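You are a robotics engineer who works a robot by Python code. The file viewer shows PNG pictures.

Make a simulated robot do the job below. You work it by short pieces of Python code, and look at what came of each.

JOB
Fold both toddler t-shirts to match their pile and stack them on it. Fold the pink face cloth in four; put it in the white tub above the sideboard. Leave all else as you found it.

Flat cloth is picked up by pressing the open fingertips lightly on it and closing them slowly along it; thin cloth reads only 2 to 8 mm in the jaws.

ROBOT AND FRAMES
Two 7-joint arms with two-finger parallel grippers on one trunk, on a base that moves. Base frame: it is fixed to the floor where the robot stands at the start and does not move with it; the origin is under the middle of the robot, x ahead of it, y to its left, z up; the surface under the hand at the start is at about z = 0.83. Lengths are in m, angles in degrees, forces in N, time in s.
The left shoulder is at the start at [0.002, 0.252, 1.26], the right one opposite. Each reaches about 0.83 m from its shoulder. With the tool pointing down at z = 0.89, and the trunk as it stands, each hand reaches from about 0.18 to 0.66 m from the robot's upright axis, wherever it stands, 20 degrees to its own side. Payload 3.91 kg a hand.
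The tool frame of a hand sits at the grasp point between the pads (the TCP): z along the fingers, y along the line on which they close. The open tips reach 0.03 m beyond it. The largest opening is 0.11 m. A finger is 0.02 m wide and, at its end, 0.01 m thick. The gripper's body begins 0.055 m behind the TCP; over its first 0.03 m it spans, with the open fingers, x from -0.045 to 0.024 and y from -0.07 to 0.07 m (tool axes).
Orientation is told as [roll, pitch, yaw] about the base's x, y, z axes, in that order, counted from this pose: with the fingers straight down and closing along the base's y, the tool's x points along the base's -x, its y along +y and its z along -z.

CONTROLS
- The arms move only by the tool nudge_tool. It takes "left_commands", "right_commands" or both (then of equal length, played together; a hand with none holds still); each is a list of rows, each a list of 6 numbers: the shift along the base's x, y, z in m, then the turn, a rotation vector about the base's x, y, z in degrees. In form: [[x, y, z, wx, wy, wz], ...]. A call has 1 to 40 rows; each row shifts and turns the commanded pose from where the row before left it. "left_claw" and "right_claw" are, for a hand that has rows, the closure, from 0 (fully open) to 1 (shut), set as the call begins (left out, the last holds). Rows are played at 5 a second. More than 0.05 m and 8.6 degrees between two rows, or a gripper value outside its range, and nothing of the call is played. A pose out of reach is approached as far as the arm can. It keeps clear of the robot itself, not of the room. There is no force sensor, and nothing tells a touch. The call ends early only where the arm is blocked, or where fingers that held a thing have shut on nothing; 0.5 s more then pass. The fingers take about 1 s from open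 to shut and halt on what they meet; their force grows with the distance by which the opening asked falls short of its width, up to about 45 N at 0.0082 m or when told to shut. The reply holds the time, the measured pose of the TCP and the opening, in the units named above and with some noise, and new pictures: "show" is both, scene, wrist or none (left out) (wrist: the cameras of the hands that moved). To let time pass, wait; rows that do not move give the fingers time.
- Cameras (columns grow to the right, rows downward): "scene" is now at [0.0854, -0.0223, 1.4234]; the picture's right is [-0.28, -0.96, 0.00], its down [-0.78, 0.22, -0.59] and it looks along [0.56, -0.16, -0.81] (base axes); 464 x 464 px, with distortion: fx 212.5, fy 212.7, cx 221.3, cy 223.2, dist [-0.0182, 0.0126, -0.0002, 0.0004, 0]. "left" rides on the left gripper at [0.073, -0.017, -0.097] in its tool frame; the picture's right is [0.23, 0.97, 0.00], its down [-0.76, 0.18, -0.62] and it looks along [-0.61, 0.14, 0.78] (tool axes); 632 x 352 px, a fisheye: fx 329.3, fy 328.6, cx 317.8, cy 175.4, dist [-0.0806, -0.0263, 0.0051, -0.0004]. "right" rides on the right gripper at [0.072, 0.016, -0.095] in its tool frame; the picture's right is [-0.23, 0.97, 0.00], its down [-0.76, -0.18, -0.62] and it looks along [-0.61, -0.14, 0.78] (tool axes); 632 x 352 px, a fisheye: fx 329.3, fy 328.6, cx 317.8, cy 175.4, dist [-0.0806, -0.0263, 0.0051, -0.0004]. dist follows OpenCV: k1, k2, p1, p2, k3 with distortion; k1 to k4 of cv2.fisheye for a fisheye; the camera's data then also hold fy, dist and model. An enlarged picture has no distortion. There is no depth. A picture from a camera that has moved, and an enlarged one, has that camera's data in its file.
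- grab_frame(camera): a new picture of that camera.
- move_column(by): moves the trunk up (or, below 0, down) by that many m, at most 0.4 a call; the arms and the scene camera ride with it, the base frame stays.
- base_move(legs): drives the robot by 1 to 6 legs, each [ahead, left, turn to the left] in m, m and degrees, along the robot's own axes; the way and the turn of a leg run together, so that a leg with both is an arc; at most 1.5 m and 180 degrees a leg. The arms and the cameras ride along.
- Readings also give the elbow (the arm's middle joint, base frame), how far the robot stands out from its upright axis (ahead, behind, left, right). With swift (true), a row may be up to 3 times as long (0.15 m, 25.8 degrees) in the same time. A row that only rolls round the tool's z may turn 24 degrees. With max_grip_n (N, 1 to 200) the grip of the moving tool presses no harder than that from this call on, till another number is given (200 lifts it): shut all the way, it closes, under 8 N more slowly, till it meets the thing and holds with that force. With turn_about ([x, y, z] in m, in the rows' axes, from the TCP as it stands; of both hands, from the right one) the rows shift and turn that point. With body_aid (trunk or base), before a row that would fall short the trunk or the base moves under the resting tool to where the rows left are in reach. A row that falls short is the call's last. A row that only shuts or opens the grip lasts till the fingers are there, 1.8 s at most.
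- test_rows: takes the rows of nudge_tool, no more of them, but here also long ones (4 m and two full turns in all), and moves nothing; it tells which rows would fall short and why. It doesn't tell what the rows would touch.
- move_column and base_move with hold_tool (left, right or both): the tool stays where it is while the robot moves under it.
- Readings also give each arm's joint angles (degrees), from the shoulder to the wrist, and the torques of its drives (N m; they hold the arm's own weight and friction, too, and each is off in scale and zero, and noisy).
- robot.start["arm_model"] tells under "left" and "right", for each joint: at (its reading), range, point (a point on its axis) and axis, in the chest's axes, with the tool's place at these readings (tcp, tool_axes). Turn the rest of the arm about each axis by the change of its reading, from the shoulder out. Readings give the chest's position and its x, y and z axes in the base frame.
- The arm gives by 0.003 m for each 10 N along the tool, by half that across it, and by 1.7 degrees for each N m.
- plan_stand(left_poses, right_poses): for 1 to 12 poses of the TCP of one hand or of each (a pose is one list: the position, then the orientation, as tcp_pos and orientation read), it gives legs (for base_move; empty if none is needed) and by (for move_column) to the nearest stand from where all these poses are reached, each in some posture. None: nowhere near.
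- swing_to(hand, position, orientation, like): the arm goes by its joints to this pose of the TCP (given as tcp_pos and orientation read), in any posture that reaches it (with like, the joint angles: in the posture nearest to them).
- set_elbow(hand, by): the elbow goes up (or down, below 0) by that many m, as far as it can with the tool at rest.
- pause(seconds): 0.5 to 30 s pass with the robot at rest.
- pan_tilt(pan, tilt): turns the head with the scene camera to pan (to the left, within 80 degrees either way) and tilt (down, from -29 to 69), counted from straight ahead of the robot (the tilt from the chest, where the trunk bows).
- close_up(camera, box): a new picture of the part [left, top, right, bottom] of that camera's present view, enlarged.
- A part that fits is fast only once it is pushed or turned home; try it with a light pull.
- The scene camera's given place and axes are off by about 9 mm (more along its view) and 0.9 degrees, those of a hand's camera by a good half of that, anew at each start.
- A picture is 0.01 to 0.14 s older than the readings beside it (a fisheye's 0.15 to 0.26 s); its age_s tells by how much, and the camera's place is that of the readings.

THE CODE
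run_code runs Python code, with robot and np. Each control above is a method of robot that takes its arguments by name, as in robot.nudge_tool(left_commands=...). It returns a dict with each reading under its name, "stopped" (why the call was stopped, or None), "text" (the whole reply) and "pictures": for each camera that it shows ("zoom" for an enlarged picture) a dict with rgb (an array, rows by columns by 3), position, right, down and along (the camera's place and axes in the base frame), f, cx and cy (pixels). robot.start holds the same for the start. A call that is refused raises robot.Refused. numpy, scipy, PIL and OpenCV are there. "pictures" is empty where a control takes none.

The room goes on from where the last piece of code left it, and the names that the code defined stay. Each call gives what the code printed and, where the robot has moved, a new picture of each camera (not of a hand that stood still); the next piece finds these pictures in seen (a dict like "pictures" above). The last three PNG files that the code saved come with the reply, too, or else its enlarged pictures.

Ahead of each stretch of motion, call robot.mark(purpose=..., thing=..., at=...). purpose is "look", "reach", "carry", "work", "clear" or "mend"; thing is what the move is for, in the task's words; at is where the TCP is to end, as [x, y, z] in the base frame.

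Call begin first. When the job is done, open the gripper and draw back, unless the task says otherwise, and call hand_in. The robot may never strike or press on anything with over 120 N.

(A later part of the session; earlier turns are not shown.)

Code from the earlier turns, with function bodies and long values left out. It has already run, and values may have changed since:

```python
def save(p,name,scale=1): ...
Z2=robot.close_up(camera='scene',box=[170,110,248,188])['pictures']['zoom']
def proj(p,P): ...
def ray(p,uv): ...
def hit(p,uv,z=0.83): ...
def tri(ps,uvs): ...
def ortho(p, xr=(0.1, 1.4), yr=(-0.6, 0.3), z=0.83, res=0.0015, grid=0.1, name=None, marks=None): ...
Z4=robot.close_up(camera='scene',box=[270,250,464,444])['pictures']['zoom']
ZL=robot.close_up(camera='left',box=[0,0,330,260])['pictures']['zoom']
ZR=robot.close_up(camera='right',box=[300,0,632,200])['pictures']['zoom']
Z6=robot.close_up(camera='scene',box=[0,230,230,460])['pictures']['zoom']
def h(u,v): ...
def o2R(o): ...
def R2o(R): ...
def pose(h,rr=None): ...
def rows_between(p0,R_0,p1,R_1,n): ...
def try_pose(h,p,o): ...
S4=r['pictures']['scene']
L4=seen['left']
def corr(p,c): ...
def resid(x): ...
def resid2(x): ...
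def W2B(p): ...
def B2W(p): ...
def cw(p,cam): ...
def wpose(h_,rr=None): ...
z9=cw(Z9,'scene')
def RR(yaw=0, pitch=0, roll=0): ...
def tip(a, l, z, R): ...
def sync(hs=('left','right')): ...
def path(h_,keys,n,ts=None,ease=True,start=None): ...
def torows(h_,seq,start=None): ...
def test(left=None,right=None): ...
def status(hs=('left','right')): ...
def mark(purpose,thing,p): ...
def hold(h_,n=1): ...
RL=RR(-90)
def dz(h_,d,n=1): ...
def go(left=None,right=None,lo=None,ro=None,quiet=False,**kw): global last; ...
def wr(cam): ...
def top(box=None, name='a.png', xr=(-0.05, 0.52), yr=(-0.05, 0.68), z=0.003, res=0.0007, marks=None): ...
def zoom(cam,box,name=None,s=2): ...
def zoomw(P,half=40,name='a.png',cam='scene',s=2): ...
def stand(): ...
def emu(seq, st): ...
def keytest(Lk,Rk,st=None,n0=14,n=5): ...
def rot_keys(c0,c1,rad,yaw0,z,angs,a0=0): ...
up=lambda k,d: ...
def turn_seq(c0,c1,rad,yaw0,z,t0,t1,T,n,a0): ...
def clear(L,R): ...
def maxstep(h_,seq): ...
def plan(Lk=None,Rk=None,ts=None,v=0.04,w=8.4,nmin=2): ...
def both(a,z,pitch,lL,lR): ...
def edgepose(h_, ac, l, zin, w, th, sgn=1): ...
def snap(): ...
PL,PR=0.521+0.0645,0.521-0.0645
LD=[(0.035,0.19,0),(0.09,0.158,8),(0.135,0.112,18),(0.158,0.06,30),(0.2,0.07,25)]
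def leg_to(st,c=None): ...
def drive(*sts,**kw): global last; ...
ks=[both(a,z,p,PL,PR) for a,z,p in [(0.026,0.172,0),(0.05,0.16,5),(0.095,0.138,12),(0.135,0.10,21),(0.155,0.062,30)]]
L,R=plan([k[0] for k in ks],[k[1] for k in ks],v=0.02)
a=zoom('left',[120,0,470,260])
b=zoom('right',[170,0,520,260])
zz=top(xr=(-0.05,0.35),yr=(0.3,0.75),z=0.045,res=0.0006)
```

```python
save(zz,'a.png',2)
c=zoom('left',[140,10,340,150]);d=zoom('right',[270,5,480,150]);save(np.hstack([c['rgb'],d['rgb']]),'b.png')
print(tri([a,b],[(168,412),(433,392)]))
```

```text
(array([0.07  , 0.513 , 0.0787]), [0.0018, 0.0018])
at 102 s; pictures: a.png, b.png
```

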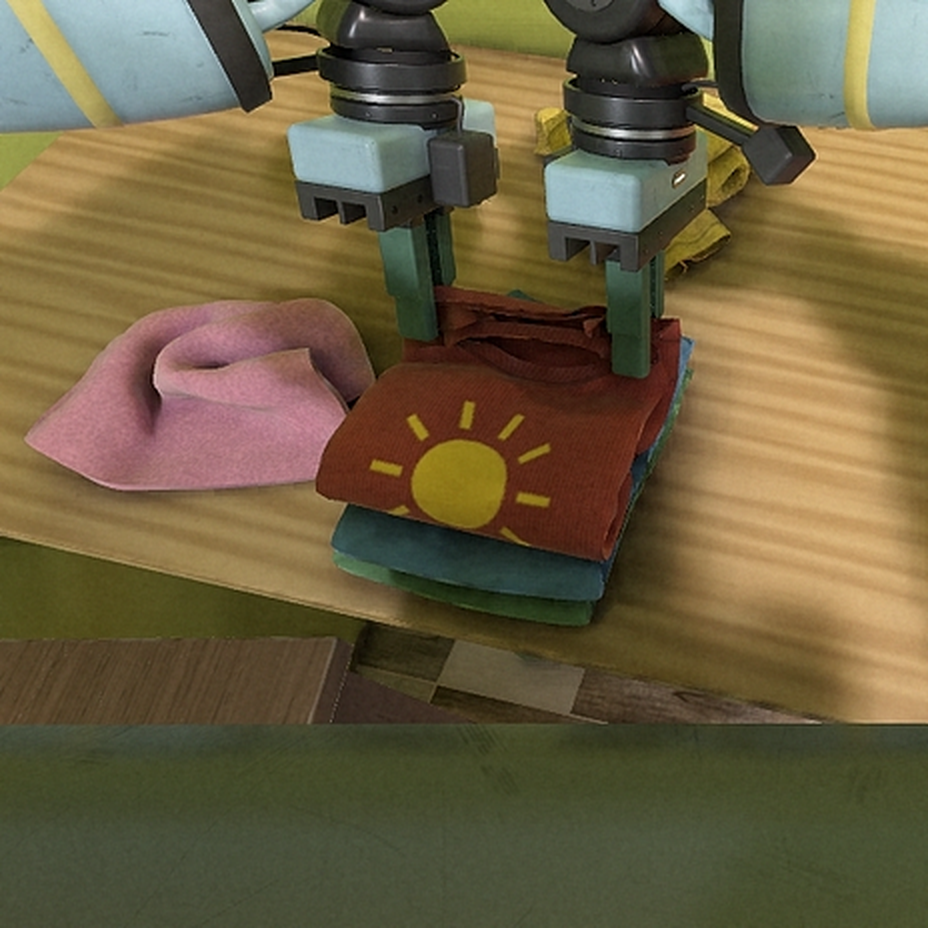

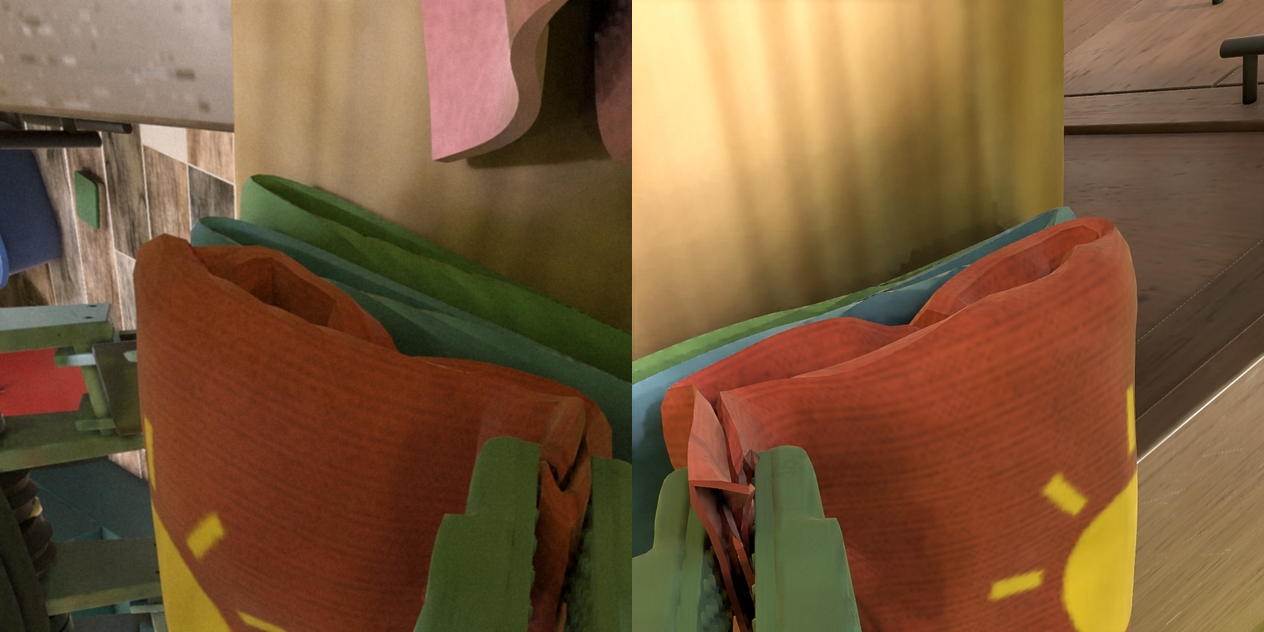

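```python
mark('mend','folded red toddler t-shirt',tip(0.165,PL,0.055,RL))
ks=[both(a,z,p,PL,PR) for a,z,p in [(0.135,0.125,20),(0.075,0.188,8),(0.008,0.19,3)]]
L,R=plan([k[0] for k in ks],[k[1] for k in ks],v=0.026)
test(L,R)
```

```text
max step [(np.float64(0.024), np.float64(2.8)), (np.float64(0.024), np.float64(2.8))] every row is in reach
at 102 s; pictures: scene
```

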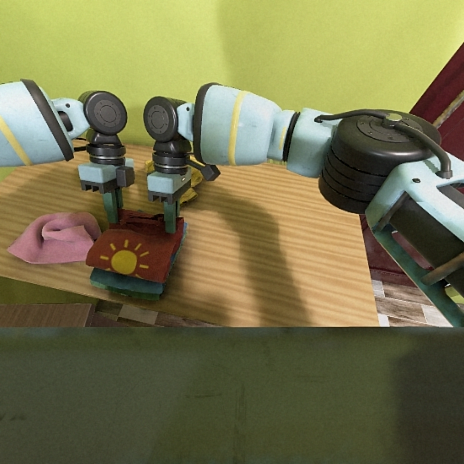

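```python
go(L,R)
a=zoom('left',[220,0,420,160]);b=zoom('right',[220,0,420,160]);save(np.hstack([a['rgb'],b['rgb']]),'b.png')
z=zoomw([0.03,0.48,0.08],60,'a.png')
```

```text
t 105.0
left tip [0.0077 0.5843 0.1898] err mm [-0.2 -1.1 -0.2] rot 0.2 open 0.0078 tq [11.04, -1.36, 5.63, -3.87, 0.02, 0.03, -0.1] elb [-0.14  0.84  0.36]
right tip [0.0082 0.4558 0.1903] err mm [ 0.3 -0.6  0.3] rot 0.3 open 0.0072 tq [14.16, 2.23, 8.74, -1.68, 0.06, -0.54, -0.19] elb [0.15 0.17 0.43]
at 106 s; pictures: scene, right, left, b.png, a.png
```

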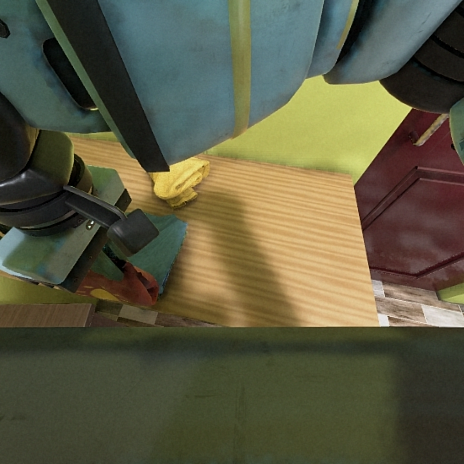

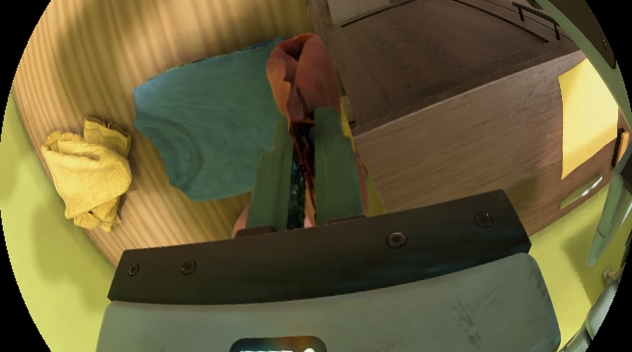

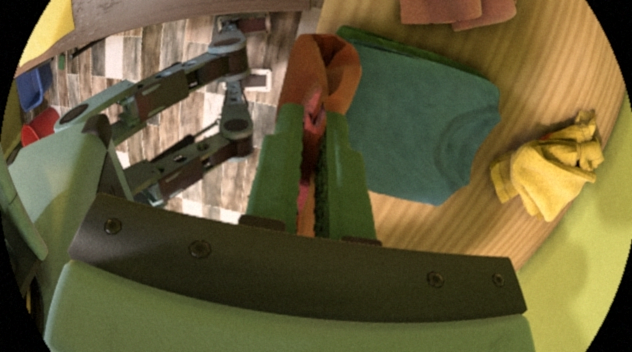

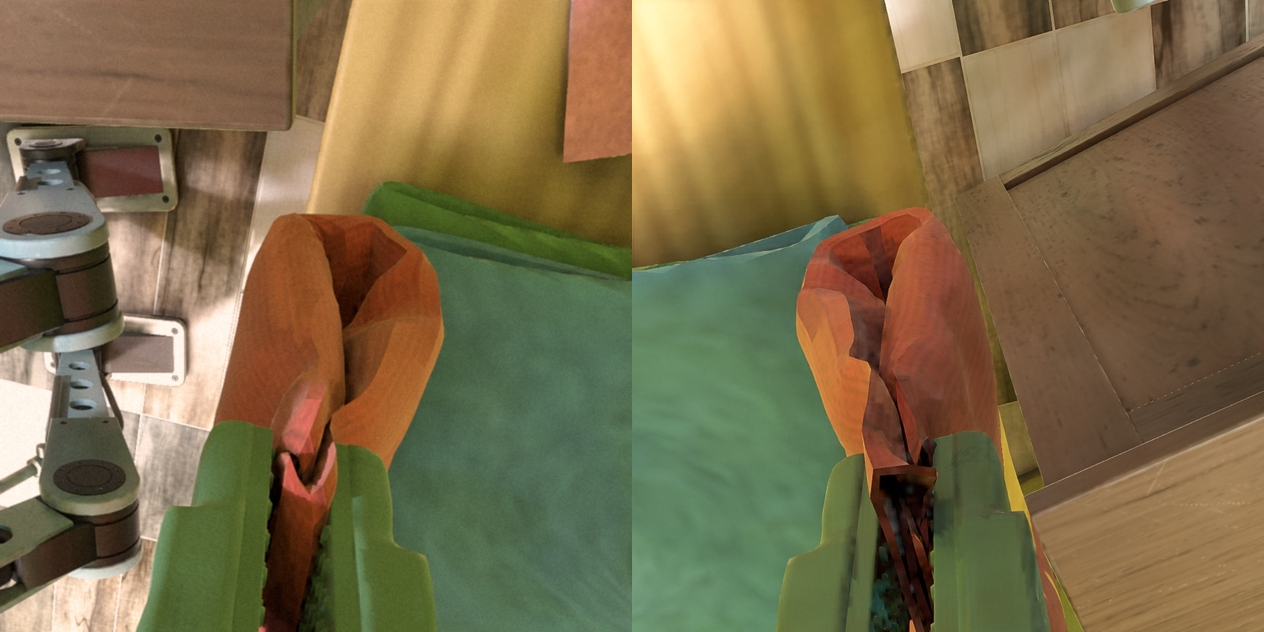

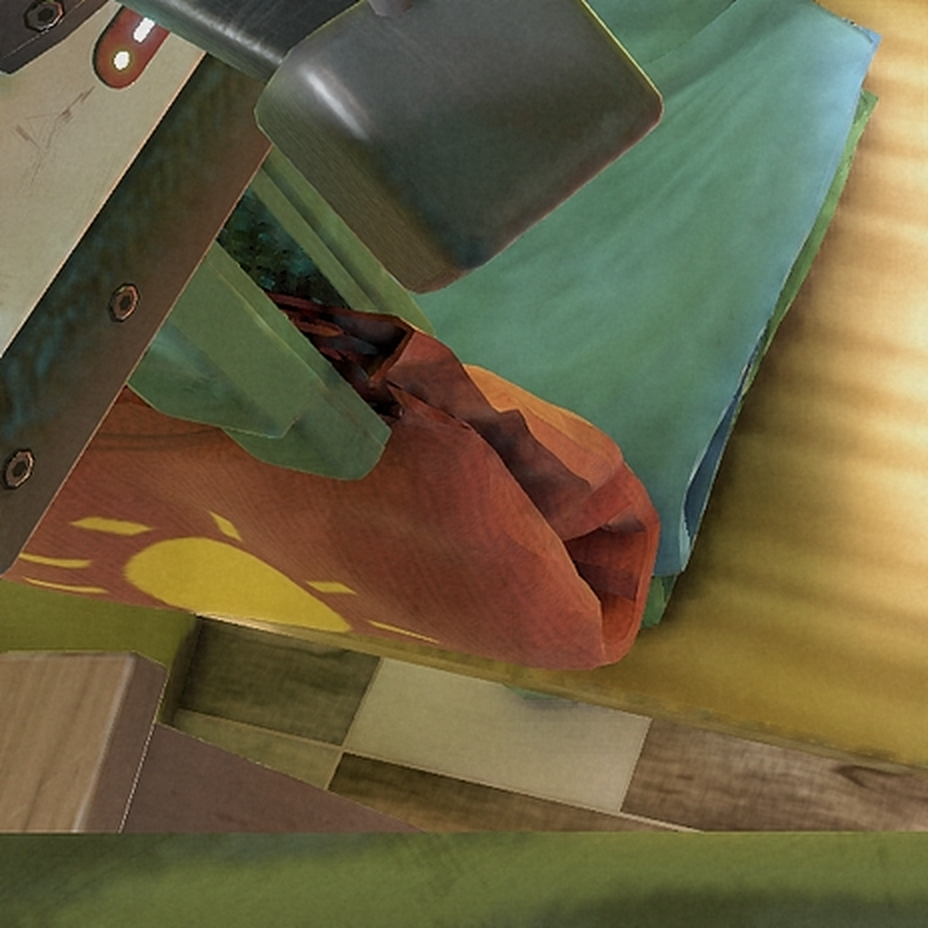

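```python
ks=[both(a,z,p,PL,PR) for a,z,p in [(0.014,0.166,4),(0.065,0.152,10),(0.118,0.122,19),(0.152,0.085,28),(0.166,0.058,34)]]
L,R=plan([k[0] for k in ks],[k[1] for k in ks],v=0.02)
test(L,R)
go(L,R)
a=zoom('left',[120,0,470,260]);b=zoom('right',[170,0,520,260]);save(np.hstack([a['rgb'],b['rgb']]),'b.png')
zz=top(xr=(-0.05,0.35),yr=(0.3,0.75),z=0.055,res=0.0006);save(zz,'c.png',2)
```

```text
max step [(np.float64(0.019), np.float64(2.7)), (np.float64(0.019), np.float64(2.7))] every row is in reach
t 109.6
left tip [0.1659 0.5847 0.0585] err mm [-0.1 -0.8  0.5] rot 0.1 open 0.0078 tq [19.88, 0.51, 6.92, -1.7, 0.21, -0.5, 0.01] elb [0.02 0.73 0.31]
right tip [0.1657 0.4555 0.0587] err mm [-0.3 -1.1  0.7] rot 0.1 open 0.0072 tq [19.91, -2.0, 6.2, 1.48, 0.28, -0.61, -0.06] elb [0.16 0.18 0.28]
at 110 s; pictures: scene, right, left, b.png, a.png, c.png
```

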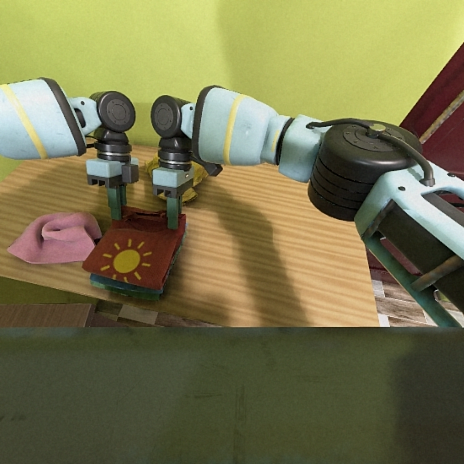

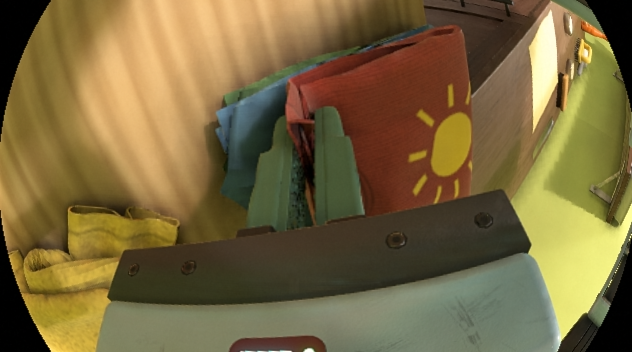

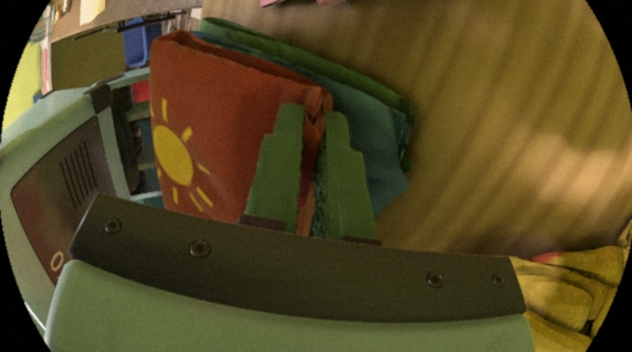

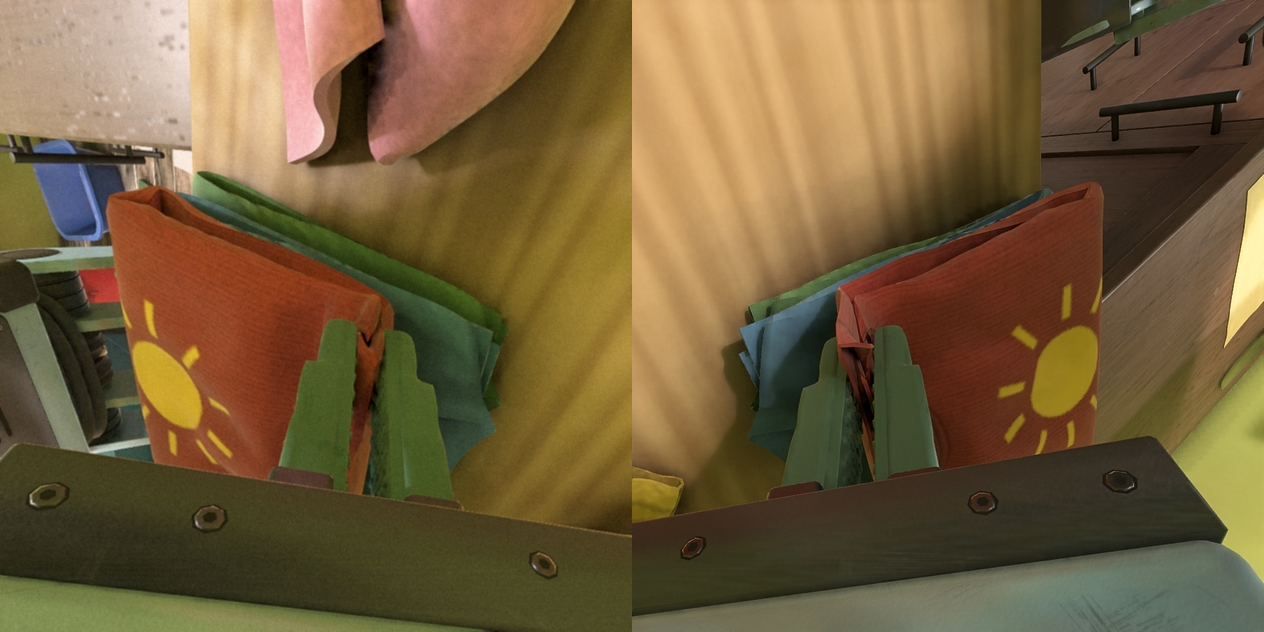

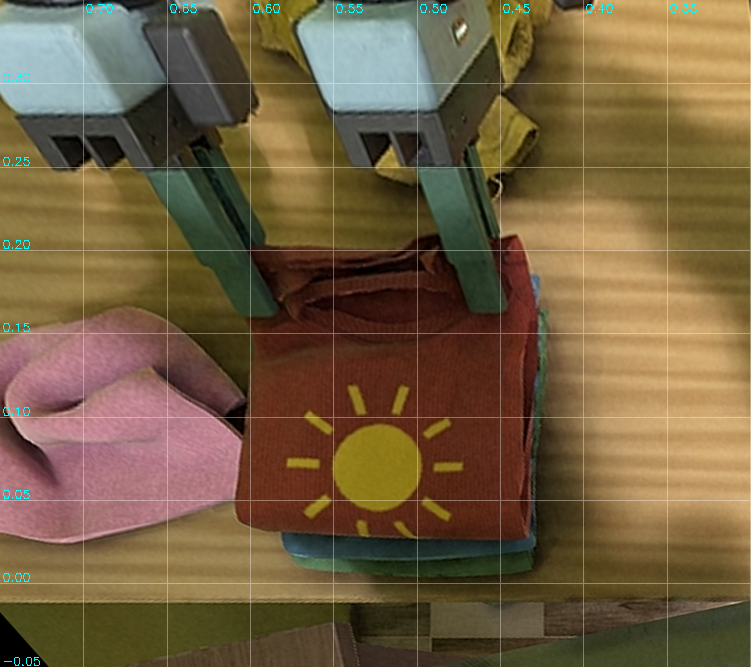

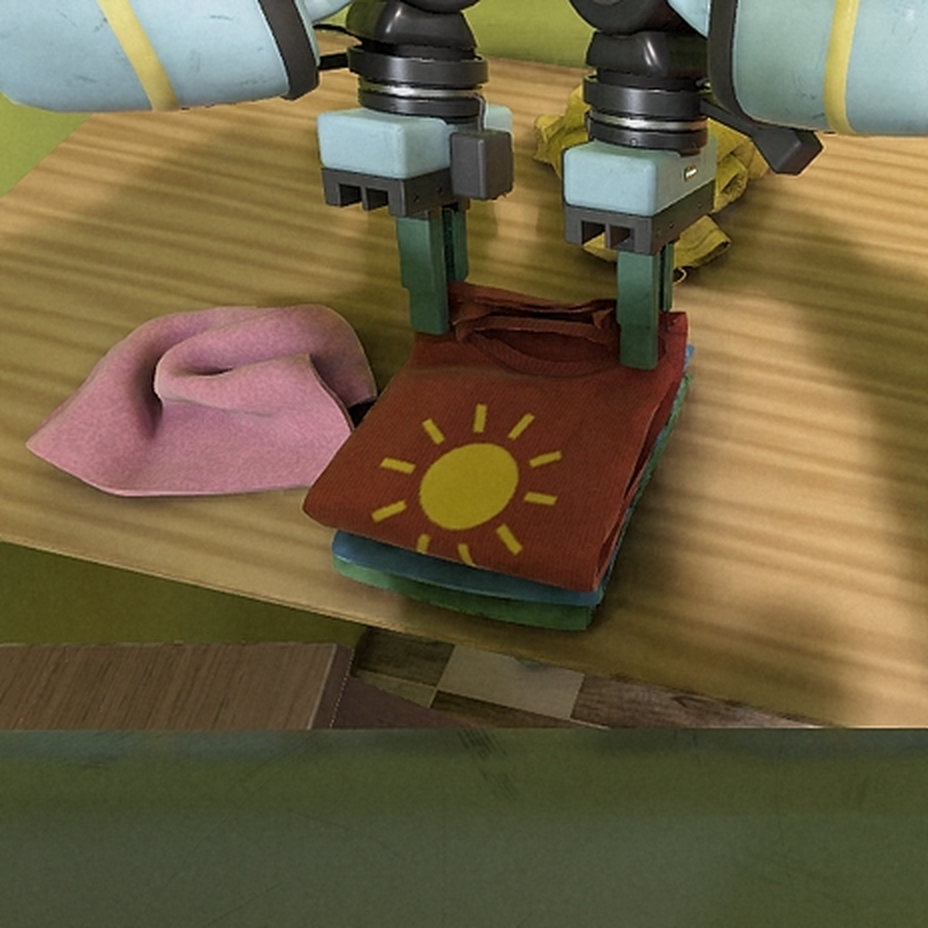

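```python
mark('clear','folded red toddler t-shirt',tip(0.26,PL,0.11,RL))
ks=[both(a,z,p,PL,PR) for a,z,p in [(0.182,0.058,26),(0.207,0.054,15),(0.238,0.056,6),(0.262,0.11,0)]]
L,R=plan([k[0] for k in ks],[k[1] for k in ks],v=0.016,ts=[1,2.1,3.3,5.5])
test(L,R)
go(hold('left')+L,hold('right')+R,lo=0.028,ro=0.028)
zz=top(xr=(-0.05,0.35),yr=(0.3,0.75),z=0.05,res=0.0006)
z=zoomw([0.13,0.52,0.05],55,'b.png')
```

```text
max step [(np.float64(0.015), np.float64(5.7)), (np.float64(0.015), np.float64(5.7))] every row is in reach
t 113.0
left tip [0.2613 0.5839 0.1106] err mm [-0.7 -1.5  0.6] rot 0.2 open 0.0279 tq [20.18, -0.65, 8.24, -2.46, -0.06, 0.01, 0.03] elb [0.   0.75 0.34]
right tip [0.2612 0.4557 0.1107] err mm [-0.8 -0.8  0.7] rot 0.1 open 0.0282 tq [19.88, 0.0, 7.78, -1.21, 0.0, -0.54, -0.22] elb [0.17 0.16 0.36]
at 113 s; pictures: scene, right, left, a.png, b.png
```

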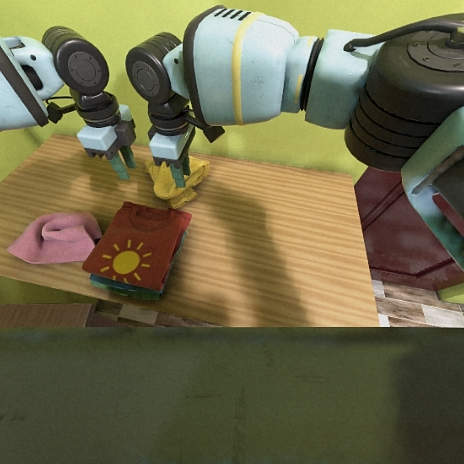

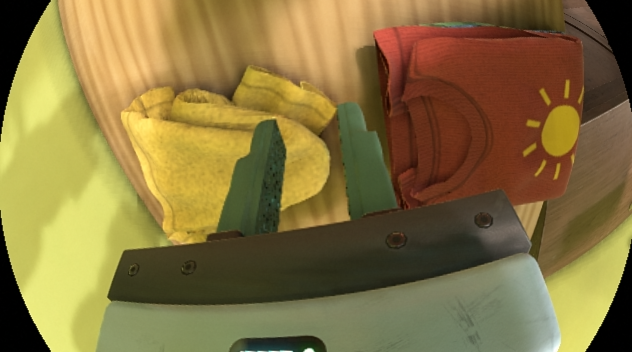

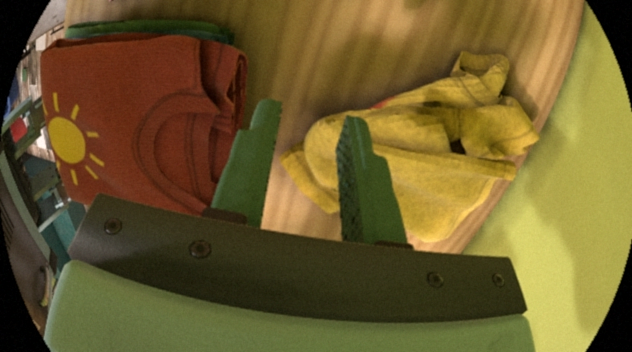

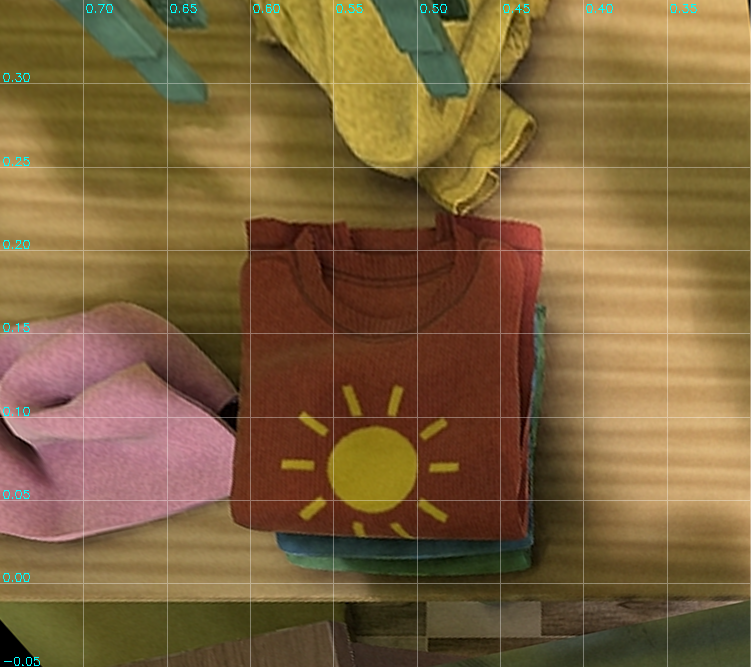

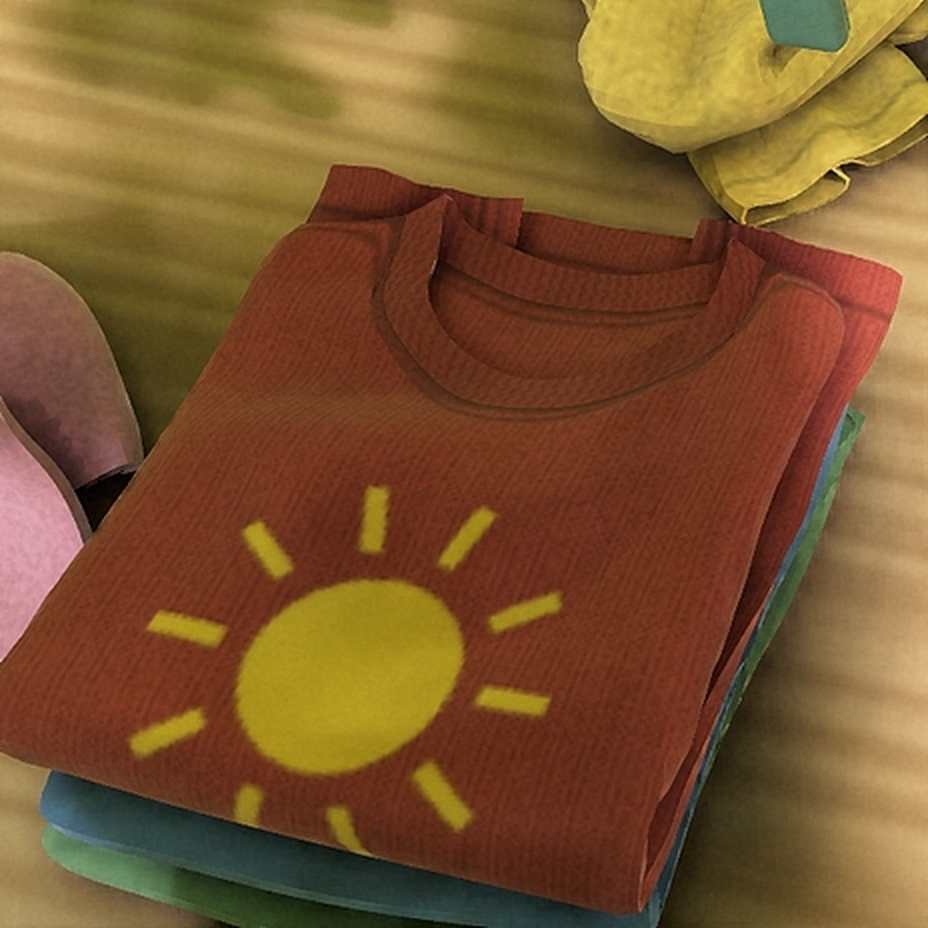

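```python
YL=zoom('left',[370,30,560,220],'a.png',1.6)
YR=zoom('right',[110,60,300,250],'b.png',1.6)
print(YL['position'],YR['position'])
save(L4['rgb'][20:240,270:490],'c.png',4)
```

```text
[0.2468 0.6574 0.2401] [0.2394 0.3772 0.2492]
at 113 s; pictures: a.png, b.png, c.png
```

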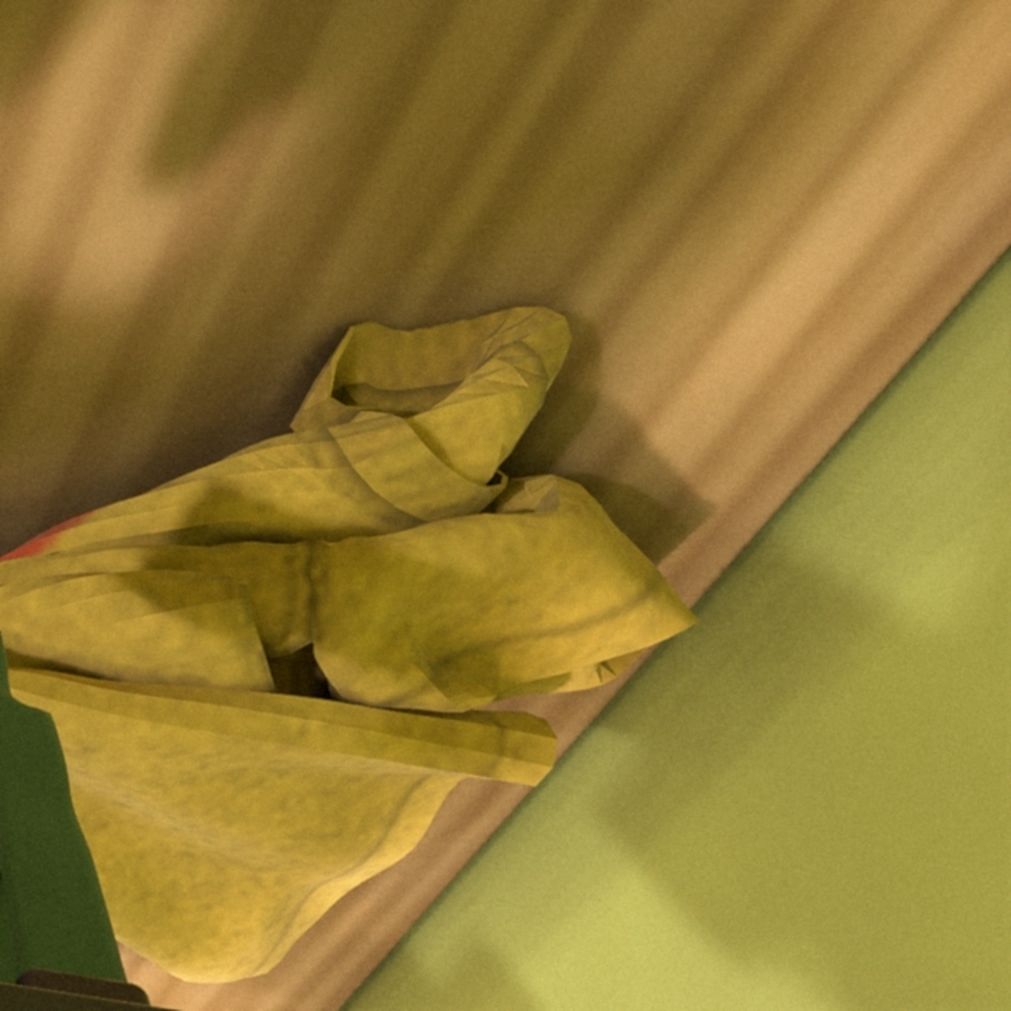

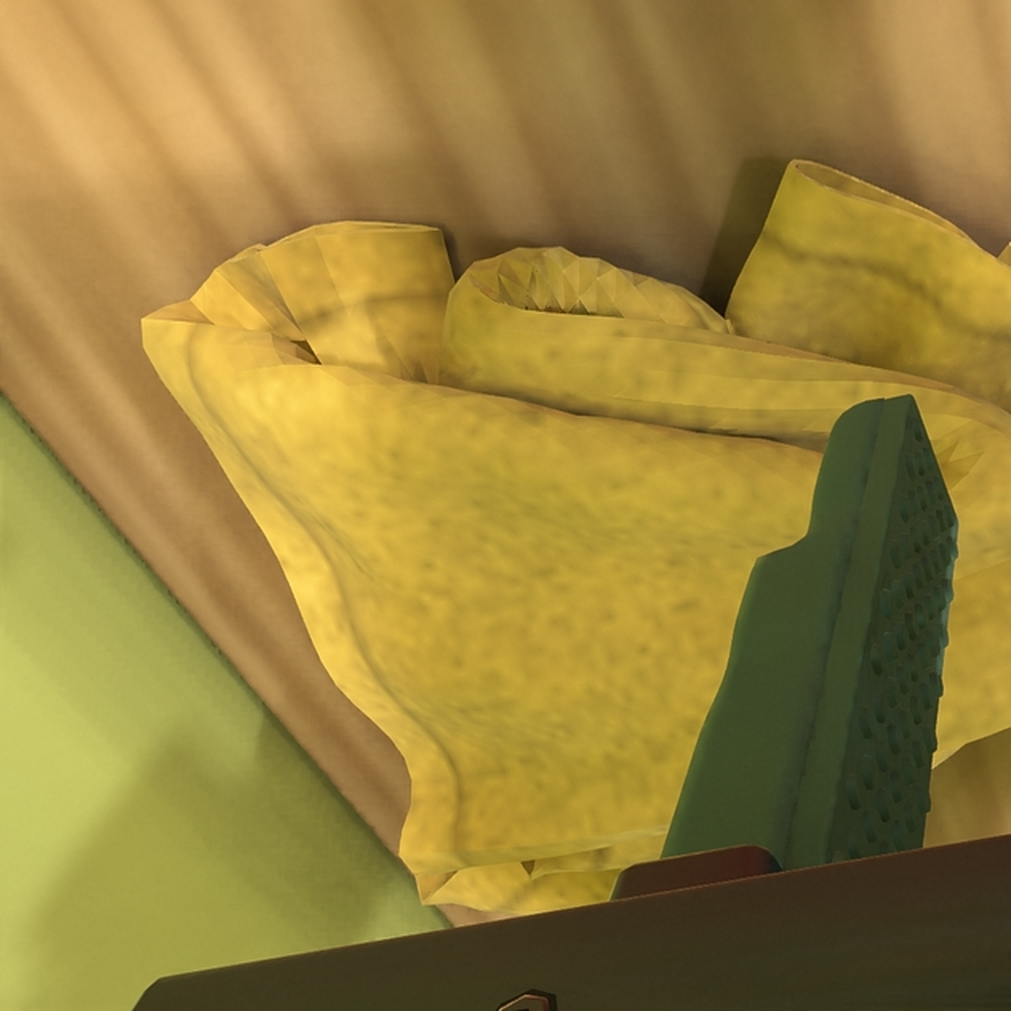

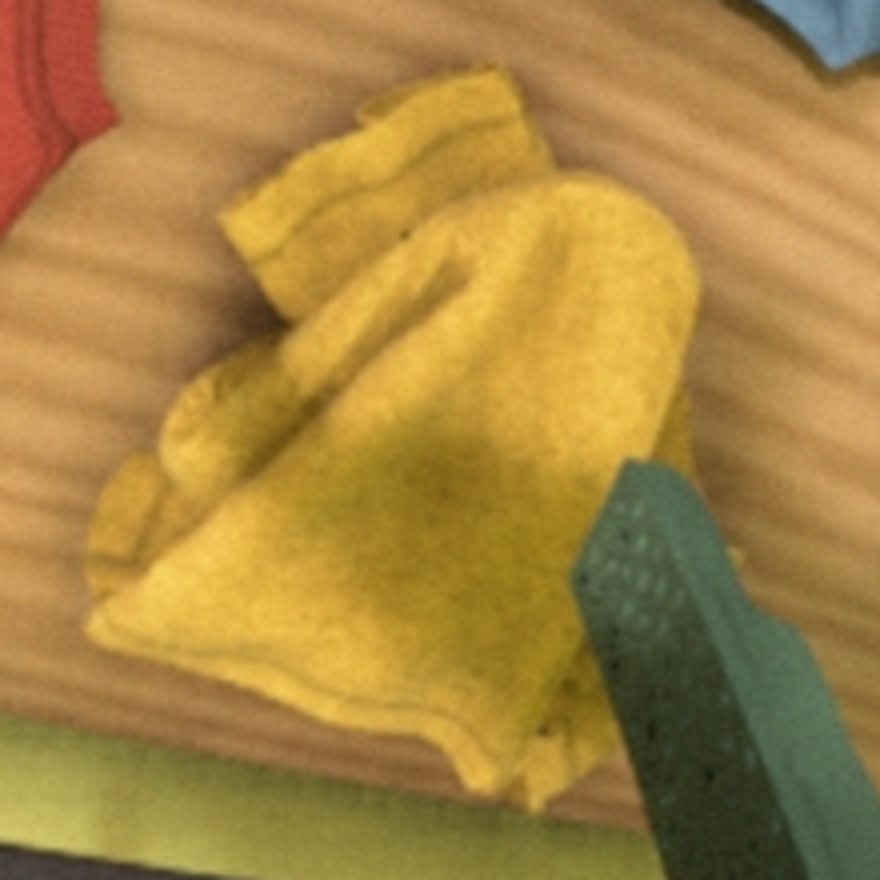

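```python
z2=cw(Z2,'scene');l4=cw(L4,'left');z6=cw(Z6,'scene');z4=cw(Z4,'scene')
f=lambda u,v:((u+0.5)/1.6-0.5,(v+0.5)/1.6-0.5)
g=lambda u,v:(270+(u+0.5)/4-0.5,20+(v+0.5)/4-0.5)
print('P2 corner',tri([YR,z2,l4],[f(441,229),h(559,586),g(152,452)]))
print('hem bend R',tri([YR,z2,l4],[f(142,320),h(703,505),g(86,632)]))
print('P1 top',tri([YR,z2,l4,YL],[f(400,855),h(574,252),g(490,793),f(535,785)]))
print('tip2',tri([YR,z2,l4,YL],[f(421,903),h(597,239),g(538,808),f(696,622)]))
print('sleeve c1',tri([YR,z2,l4],[f(795,160),h(362,630),g(220,217)]))
print('bulge',tri([YR,l4],[f(452,300),g(168,470)]))
ims=[ortho(p,xr=(0.22,0.5),yr=(0.39,0.67),z=zz_,res=0.0005,grid=0.02) for p,zz_ in ((YR,0.004),(l4,0.004),(YL,0.04),(l4,0.04))]
save(np.vstack([np.hstack(ims[:2]),np.hstack(ims[2:])]),'a.png')
save(zoom('left',[440,110,540,210])['rgb'],'b.png',1.5)
save(Z2['rgb'][90:330,230:400],'c.png',4)
```

```text
P2 corner (array([ 0.3868,  0.4422, -0.0001]), [0.0018, 0.0014, 0.0019])
hem bend R (array([0.4397, 0.4377, 0.0206]), [0.0036, 0.0007, 0.0031])
P1 top (array([0.4374, 0.5507, 0.06  ]), [0.0031, 0.0045, 0.0023, 0.0048])
tip2 (array([0.4641, 0.5873, 0.0375]), [0.0038, 0.0032, 0.0041, 0.0058])
sleeve c1 (array([0.3119, 0.4423, 0.005 ]), [0.0037, 0.002, 0.0036])
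bulge (array([0.3532, 0.4373, 0.0644]), [0.0, 0.0])
at 113 s; pictures: a.png, b.png, c.png
```

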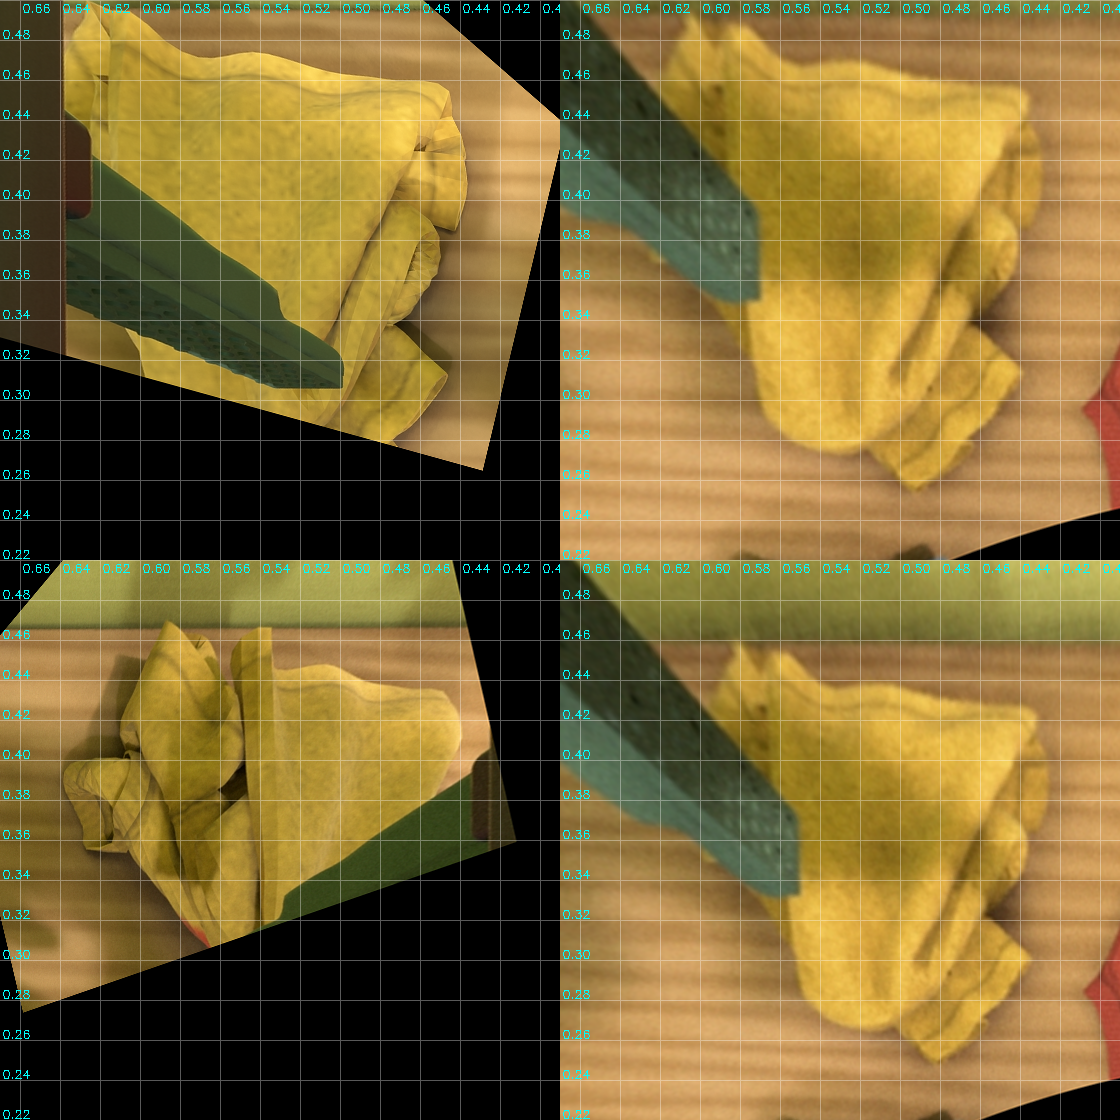

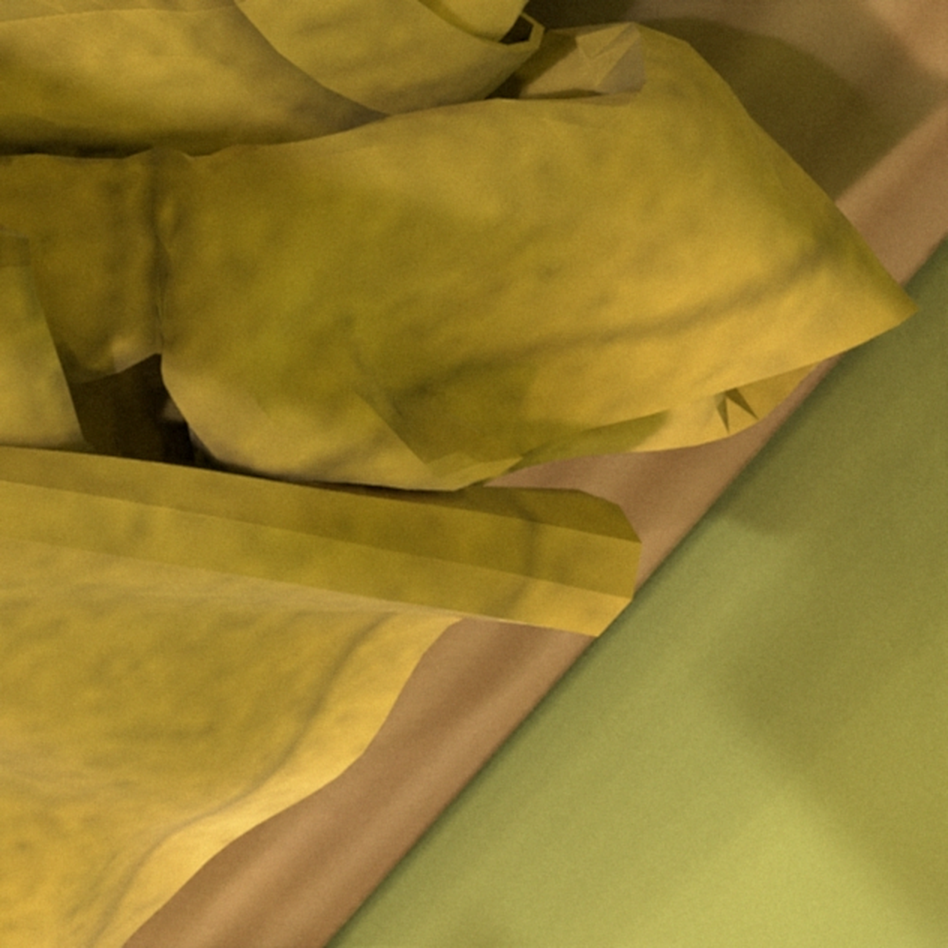

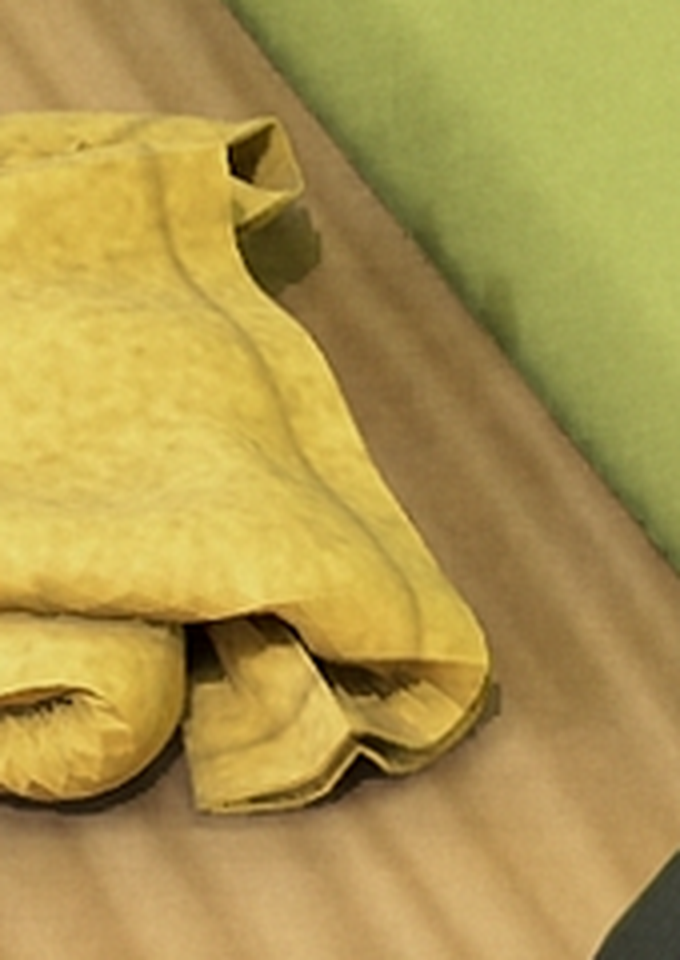

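```python
print('green box',hit(z9,[h(435,922),h(672,880),h(450,840)],-0.831))
s4=cw(S4,'scene');print(hit(s4,[h(187,920),h(285,905)],-0.831))
zr=cw(ZR,'right');print('red thing',hit(zr,[h(150,975)],-0.831))
zl=cw(ZL,'left');print('sideboard foot',hit(zl,[h(625,549),h(1000,508)],-0.831))
for rl in (0,15,25):
  for st in (None,(-0.21,0.25,12)):
    print(rl,end=' ');keytest(None,[tip(0.41,0.44,0.04,RR(90,0,rl)),tip(0.41,0.44,0.0,RR(90,0,rl))],st,n0=8,n=2)
for p in (0,-15,-25):
    print('left',p,end=' ');keytest([tip(0.40,0.45,0.04,RR(0,p,0)),tip(0.40,0.45,0.0,RR(0,p,0))],None,None,n0=14,n=2)
    print('right',p,end=' ');keytest(None,[tip(0.40,0.45,0.04,RR(0,p,0)),tip(0.40,0.45,0.0,RR(0,p,0))],None,n0=14,n=2)
```

```text
green box [[ 0.1071  0.8155 -0.831 ]
 [ 0.1439  0.5874 -0.831 ]
 [ 0.1655  0.8318 -0.831 ]]
[[ 0.1088  0.8144 -0.831 ]
 [ 0.1362  0.5966 -0.831 ]]
red thing [[ 0.2333  0.2865 -0.831 ]]
sideboard foot [[-0.0678  0.64   -0.831 ]
 [-1.4456  0.3496 -0.831 ]]
0 [-0.25  0.27 11.8 ] right hand would fall short: row 5, 6, 7, 8, 10 (row 5: the arm would meet the robot's body; short by 0.01 m and 0.0 degrees; no clear posture reaches the last pose from here; it does with the base 0.071 m ahead and 0.071 to the left; with body_aid the robot looks for a place from which the rows are in reach)
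0 [-0.21  0.25 12.  ] right hand would fall short: row 6, 7, 8, 10 (row 6: the arm would meet the robot's body; short by 0.01 m and 0.0 degrees; no clear posture reaches the last pose from here; it does with the base 0.1 m ahead and 0.0 to the left; it does with the tool turned by [-18.0, -24.0, 0.0] degrees about the base axes; with body_aid the robot looks for a place from which the rows are in reach)
15 [-0.25  0.27 11.8 ] right hand would fall short: row 8, 10 (row 8: the arm is stretched; short by 0.017 m and 2.0 degrees; the last pose is in reach with the trunk moved by -0.05 m; with body_aid the robot looks for a place from which the rows are in reach)
15 [-0.21  0.25 12.  ] every row is in reach
25 [-0.25  0.27 11.8 ] every row is in reach
25 [-0.21  0.25 12.  ] every row is in reach
left 0 [-0.25  0.27 11.8 ] left hand would fall short: row 9, 10, 11, 12, 13, 14, 15, 16 (row 9: the arm would meet the other arm; short by 0.01 m and 4.0 degrees; the last pose is in reach with the trunk moved by -0.15 m; with body_aid the robot looks for a place from which the rows are in reach)
right 0 [-0.25  0.27 11.8 ] right hand would fall short: row 9, 10, 11, 12, 13, 14 (row 9: the arm would meet the robot's body; short by 0.011 m and 6.0 degrees; no clear posture reaches the last pose from here; it does with the base 0.071 m ahead and 0.071 to the left; it does with the tool turned by [-18.0, -24.0, 0.0] degrees about the base axes; with body_aid the robot looks for a place from which the rows are in reach)
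left -15 [-0.25  0.27 11.8 ] left hand would fall short: row 9, 10, 11, 12, 13, 14, 15, 16 (row 9: the arm would meet the other arm; short by 0.011 m and 5.0 degrees; the last pose is in reach with the trunk moved by -0.2 m; with body_aid the robot looks for a place from which the rows are in reach)
right -15 [-0.25  0.27 11.8 ] right hand would fall short: row 14, 16 (row 14: the arm would meet the robot's body; short by 0.006 m and 3.0 degrees; the last pose is in reach with the trunk moved by -0.05 m; with body_aid the robot looks for a place from which the rows are in reach)
left -25 [-0.25  0.27 11.8 ] left hand would fall short: row 8, 9, 10, 11, 12, 13, 14, 15, 16 (row 8: the arm would meet the other arm; short by 0.007 m and 3.0 degrees; the last pose is in reach with the trunk moved by -0.2 m; with body_aid the robot looks for a place from which the rows are in reach)
right -25 [-0.25  0.27 11.8 ] every row is in reach
at 113 s; pictures: scene
```

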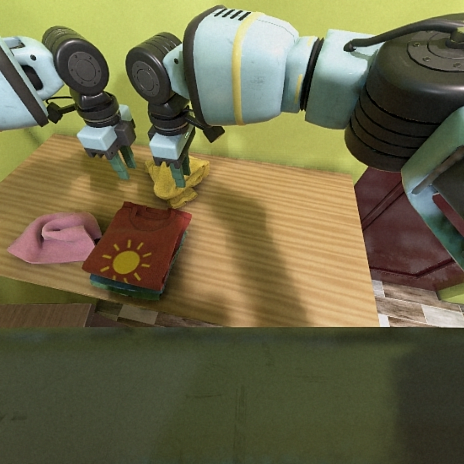

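```python
for st in ((-0.248,0.26,22),(-0.248,0.26,27),(-0.23,0.255,25),(-0.22,0.255,28)):
    Lk=[tip(0.16,0.72,0.12,RR(-75))]
    keytest(Lk*4,[tip(0.3,0.45,0.11,RR(0)),tip(0.39,0.445,0.08,RR(-89)),tip(0.396,0.447,0.0,RR(-90)),tip(0.38,0.42,0.15,RR(-70,-10))],st,n0=12,n=8)
```

```text
[-0.25  0.26 22.  ] every row is in reach
[-0.25  0.26 27.  ] every row is in reach
[-0.23  0.26 25.  ] every row is in reach
[-0.22  0.26 28.  ] every row is in reach
at 113 s; pictures: scene
```

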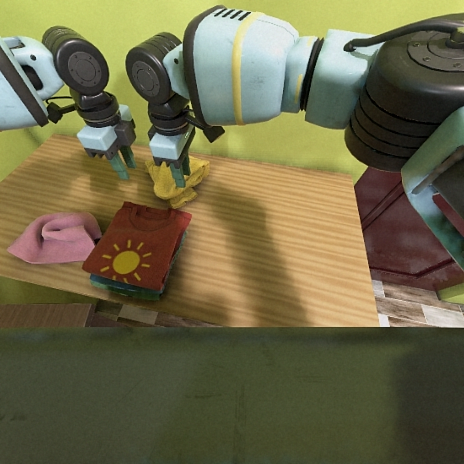

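```python
mark('reach','yellow toddler t-shirt, hem corner',tip(0.396,0.447,0.0,RR(-90)))
drive((-0.235,0.25,24),hold_tool='right');status()
Rk=[tip(0.31,0.44,0.11,RR(0)),tip(0.385,0.435,0.075,RR(-85)),tip(0.392,0.435,0.06,RR(-90))]
_,R=plan(None,Rk,ts=[4,8,9]);print(len(R));clear(hold('left',len(R)),R);test(None,R)
```

```text
t 115.4 stand [-0.2327  0.2499 24.1   ] None ['stands out: [0.62, 0.28, 0.5, 0.35]']
left tip [0.1945 0.6689 0.1104] err mm [0. 0. 0.] rot 0.0 open 0.0279 tq [20.17, 0.04, 7.55, -2.4, -0.08, 0.07, 0.01] elb [-0.09  0.78  0.34]
right tip [0.2613 0.4555 0.1104] err mm [0. 0. 0.] rot 0.0 open 0.0282 tq [19.53, -0.14, 8.42, -1.12, -0.03, -0.47, -0.19] elb [0.24 0.15 0.37]
30
min hand distance 0.225, nearest to wall a=0.462
max step [(np.float64(0.009), np.float64(8.3))] every row is in reach
at 115 s; pictures: scene, left
```

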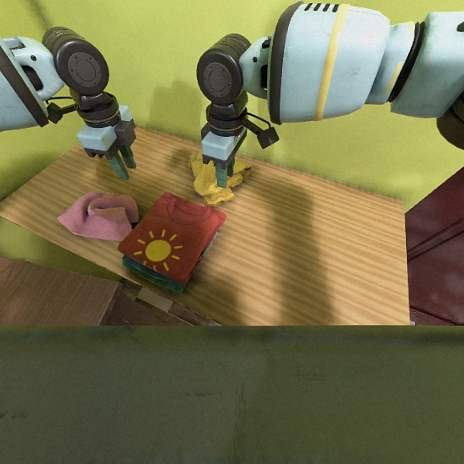

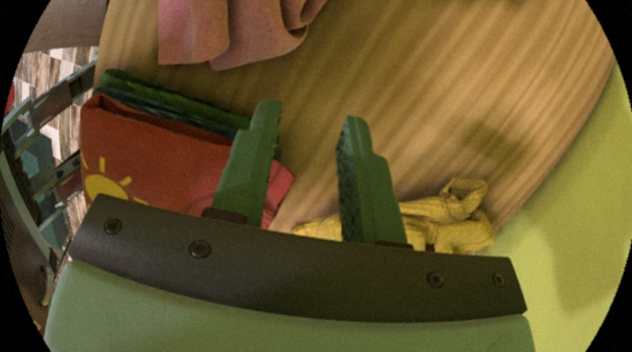

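```python
go(None,R[:15],ro=0.036,quiet=True)
YR2=zoomw([0.40,0.45,0.01],70,'a.png',cam='right',s=1.5)
go(None,R[15:])
YR3=zoomw([0.40,0.45,0.01],70,'b.png',cam='right',s=1.5)
YS=zoomw([0.40,0.47,0.01],40,'c.png')
print(YR2['position'],YR3['position'])
```

```text
t 122.1
right tip [0.3922 0.4358 0.0603] err mm [0.2 0.8 0.3] rot 0.1 open 0.0363 tq [22.93, 0.25, 6.09, -1.95, -0.14, -0.32, -0.16] elb [0.23 0.18 0.34]
[0.2458 0.4754 0.2476] [0.4138 0.514  0.1987]
at 122 s; pictures: scene, right, a.png, b.png, c.png
```

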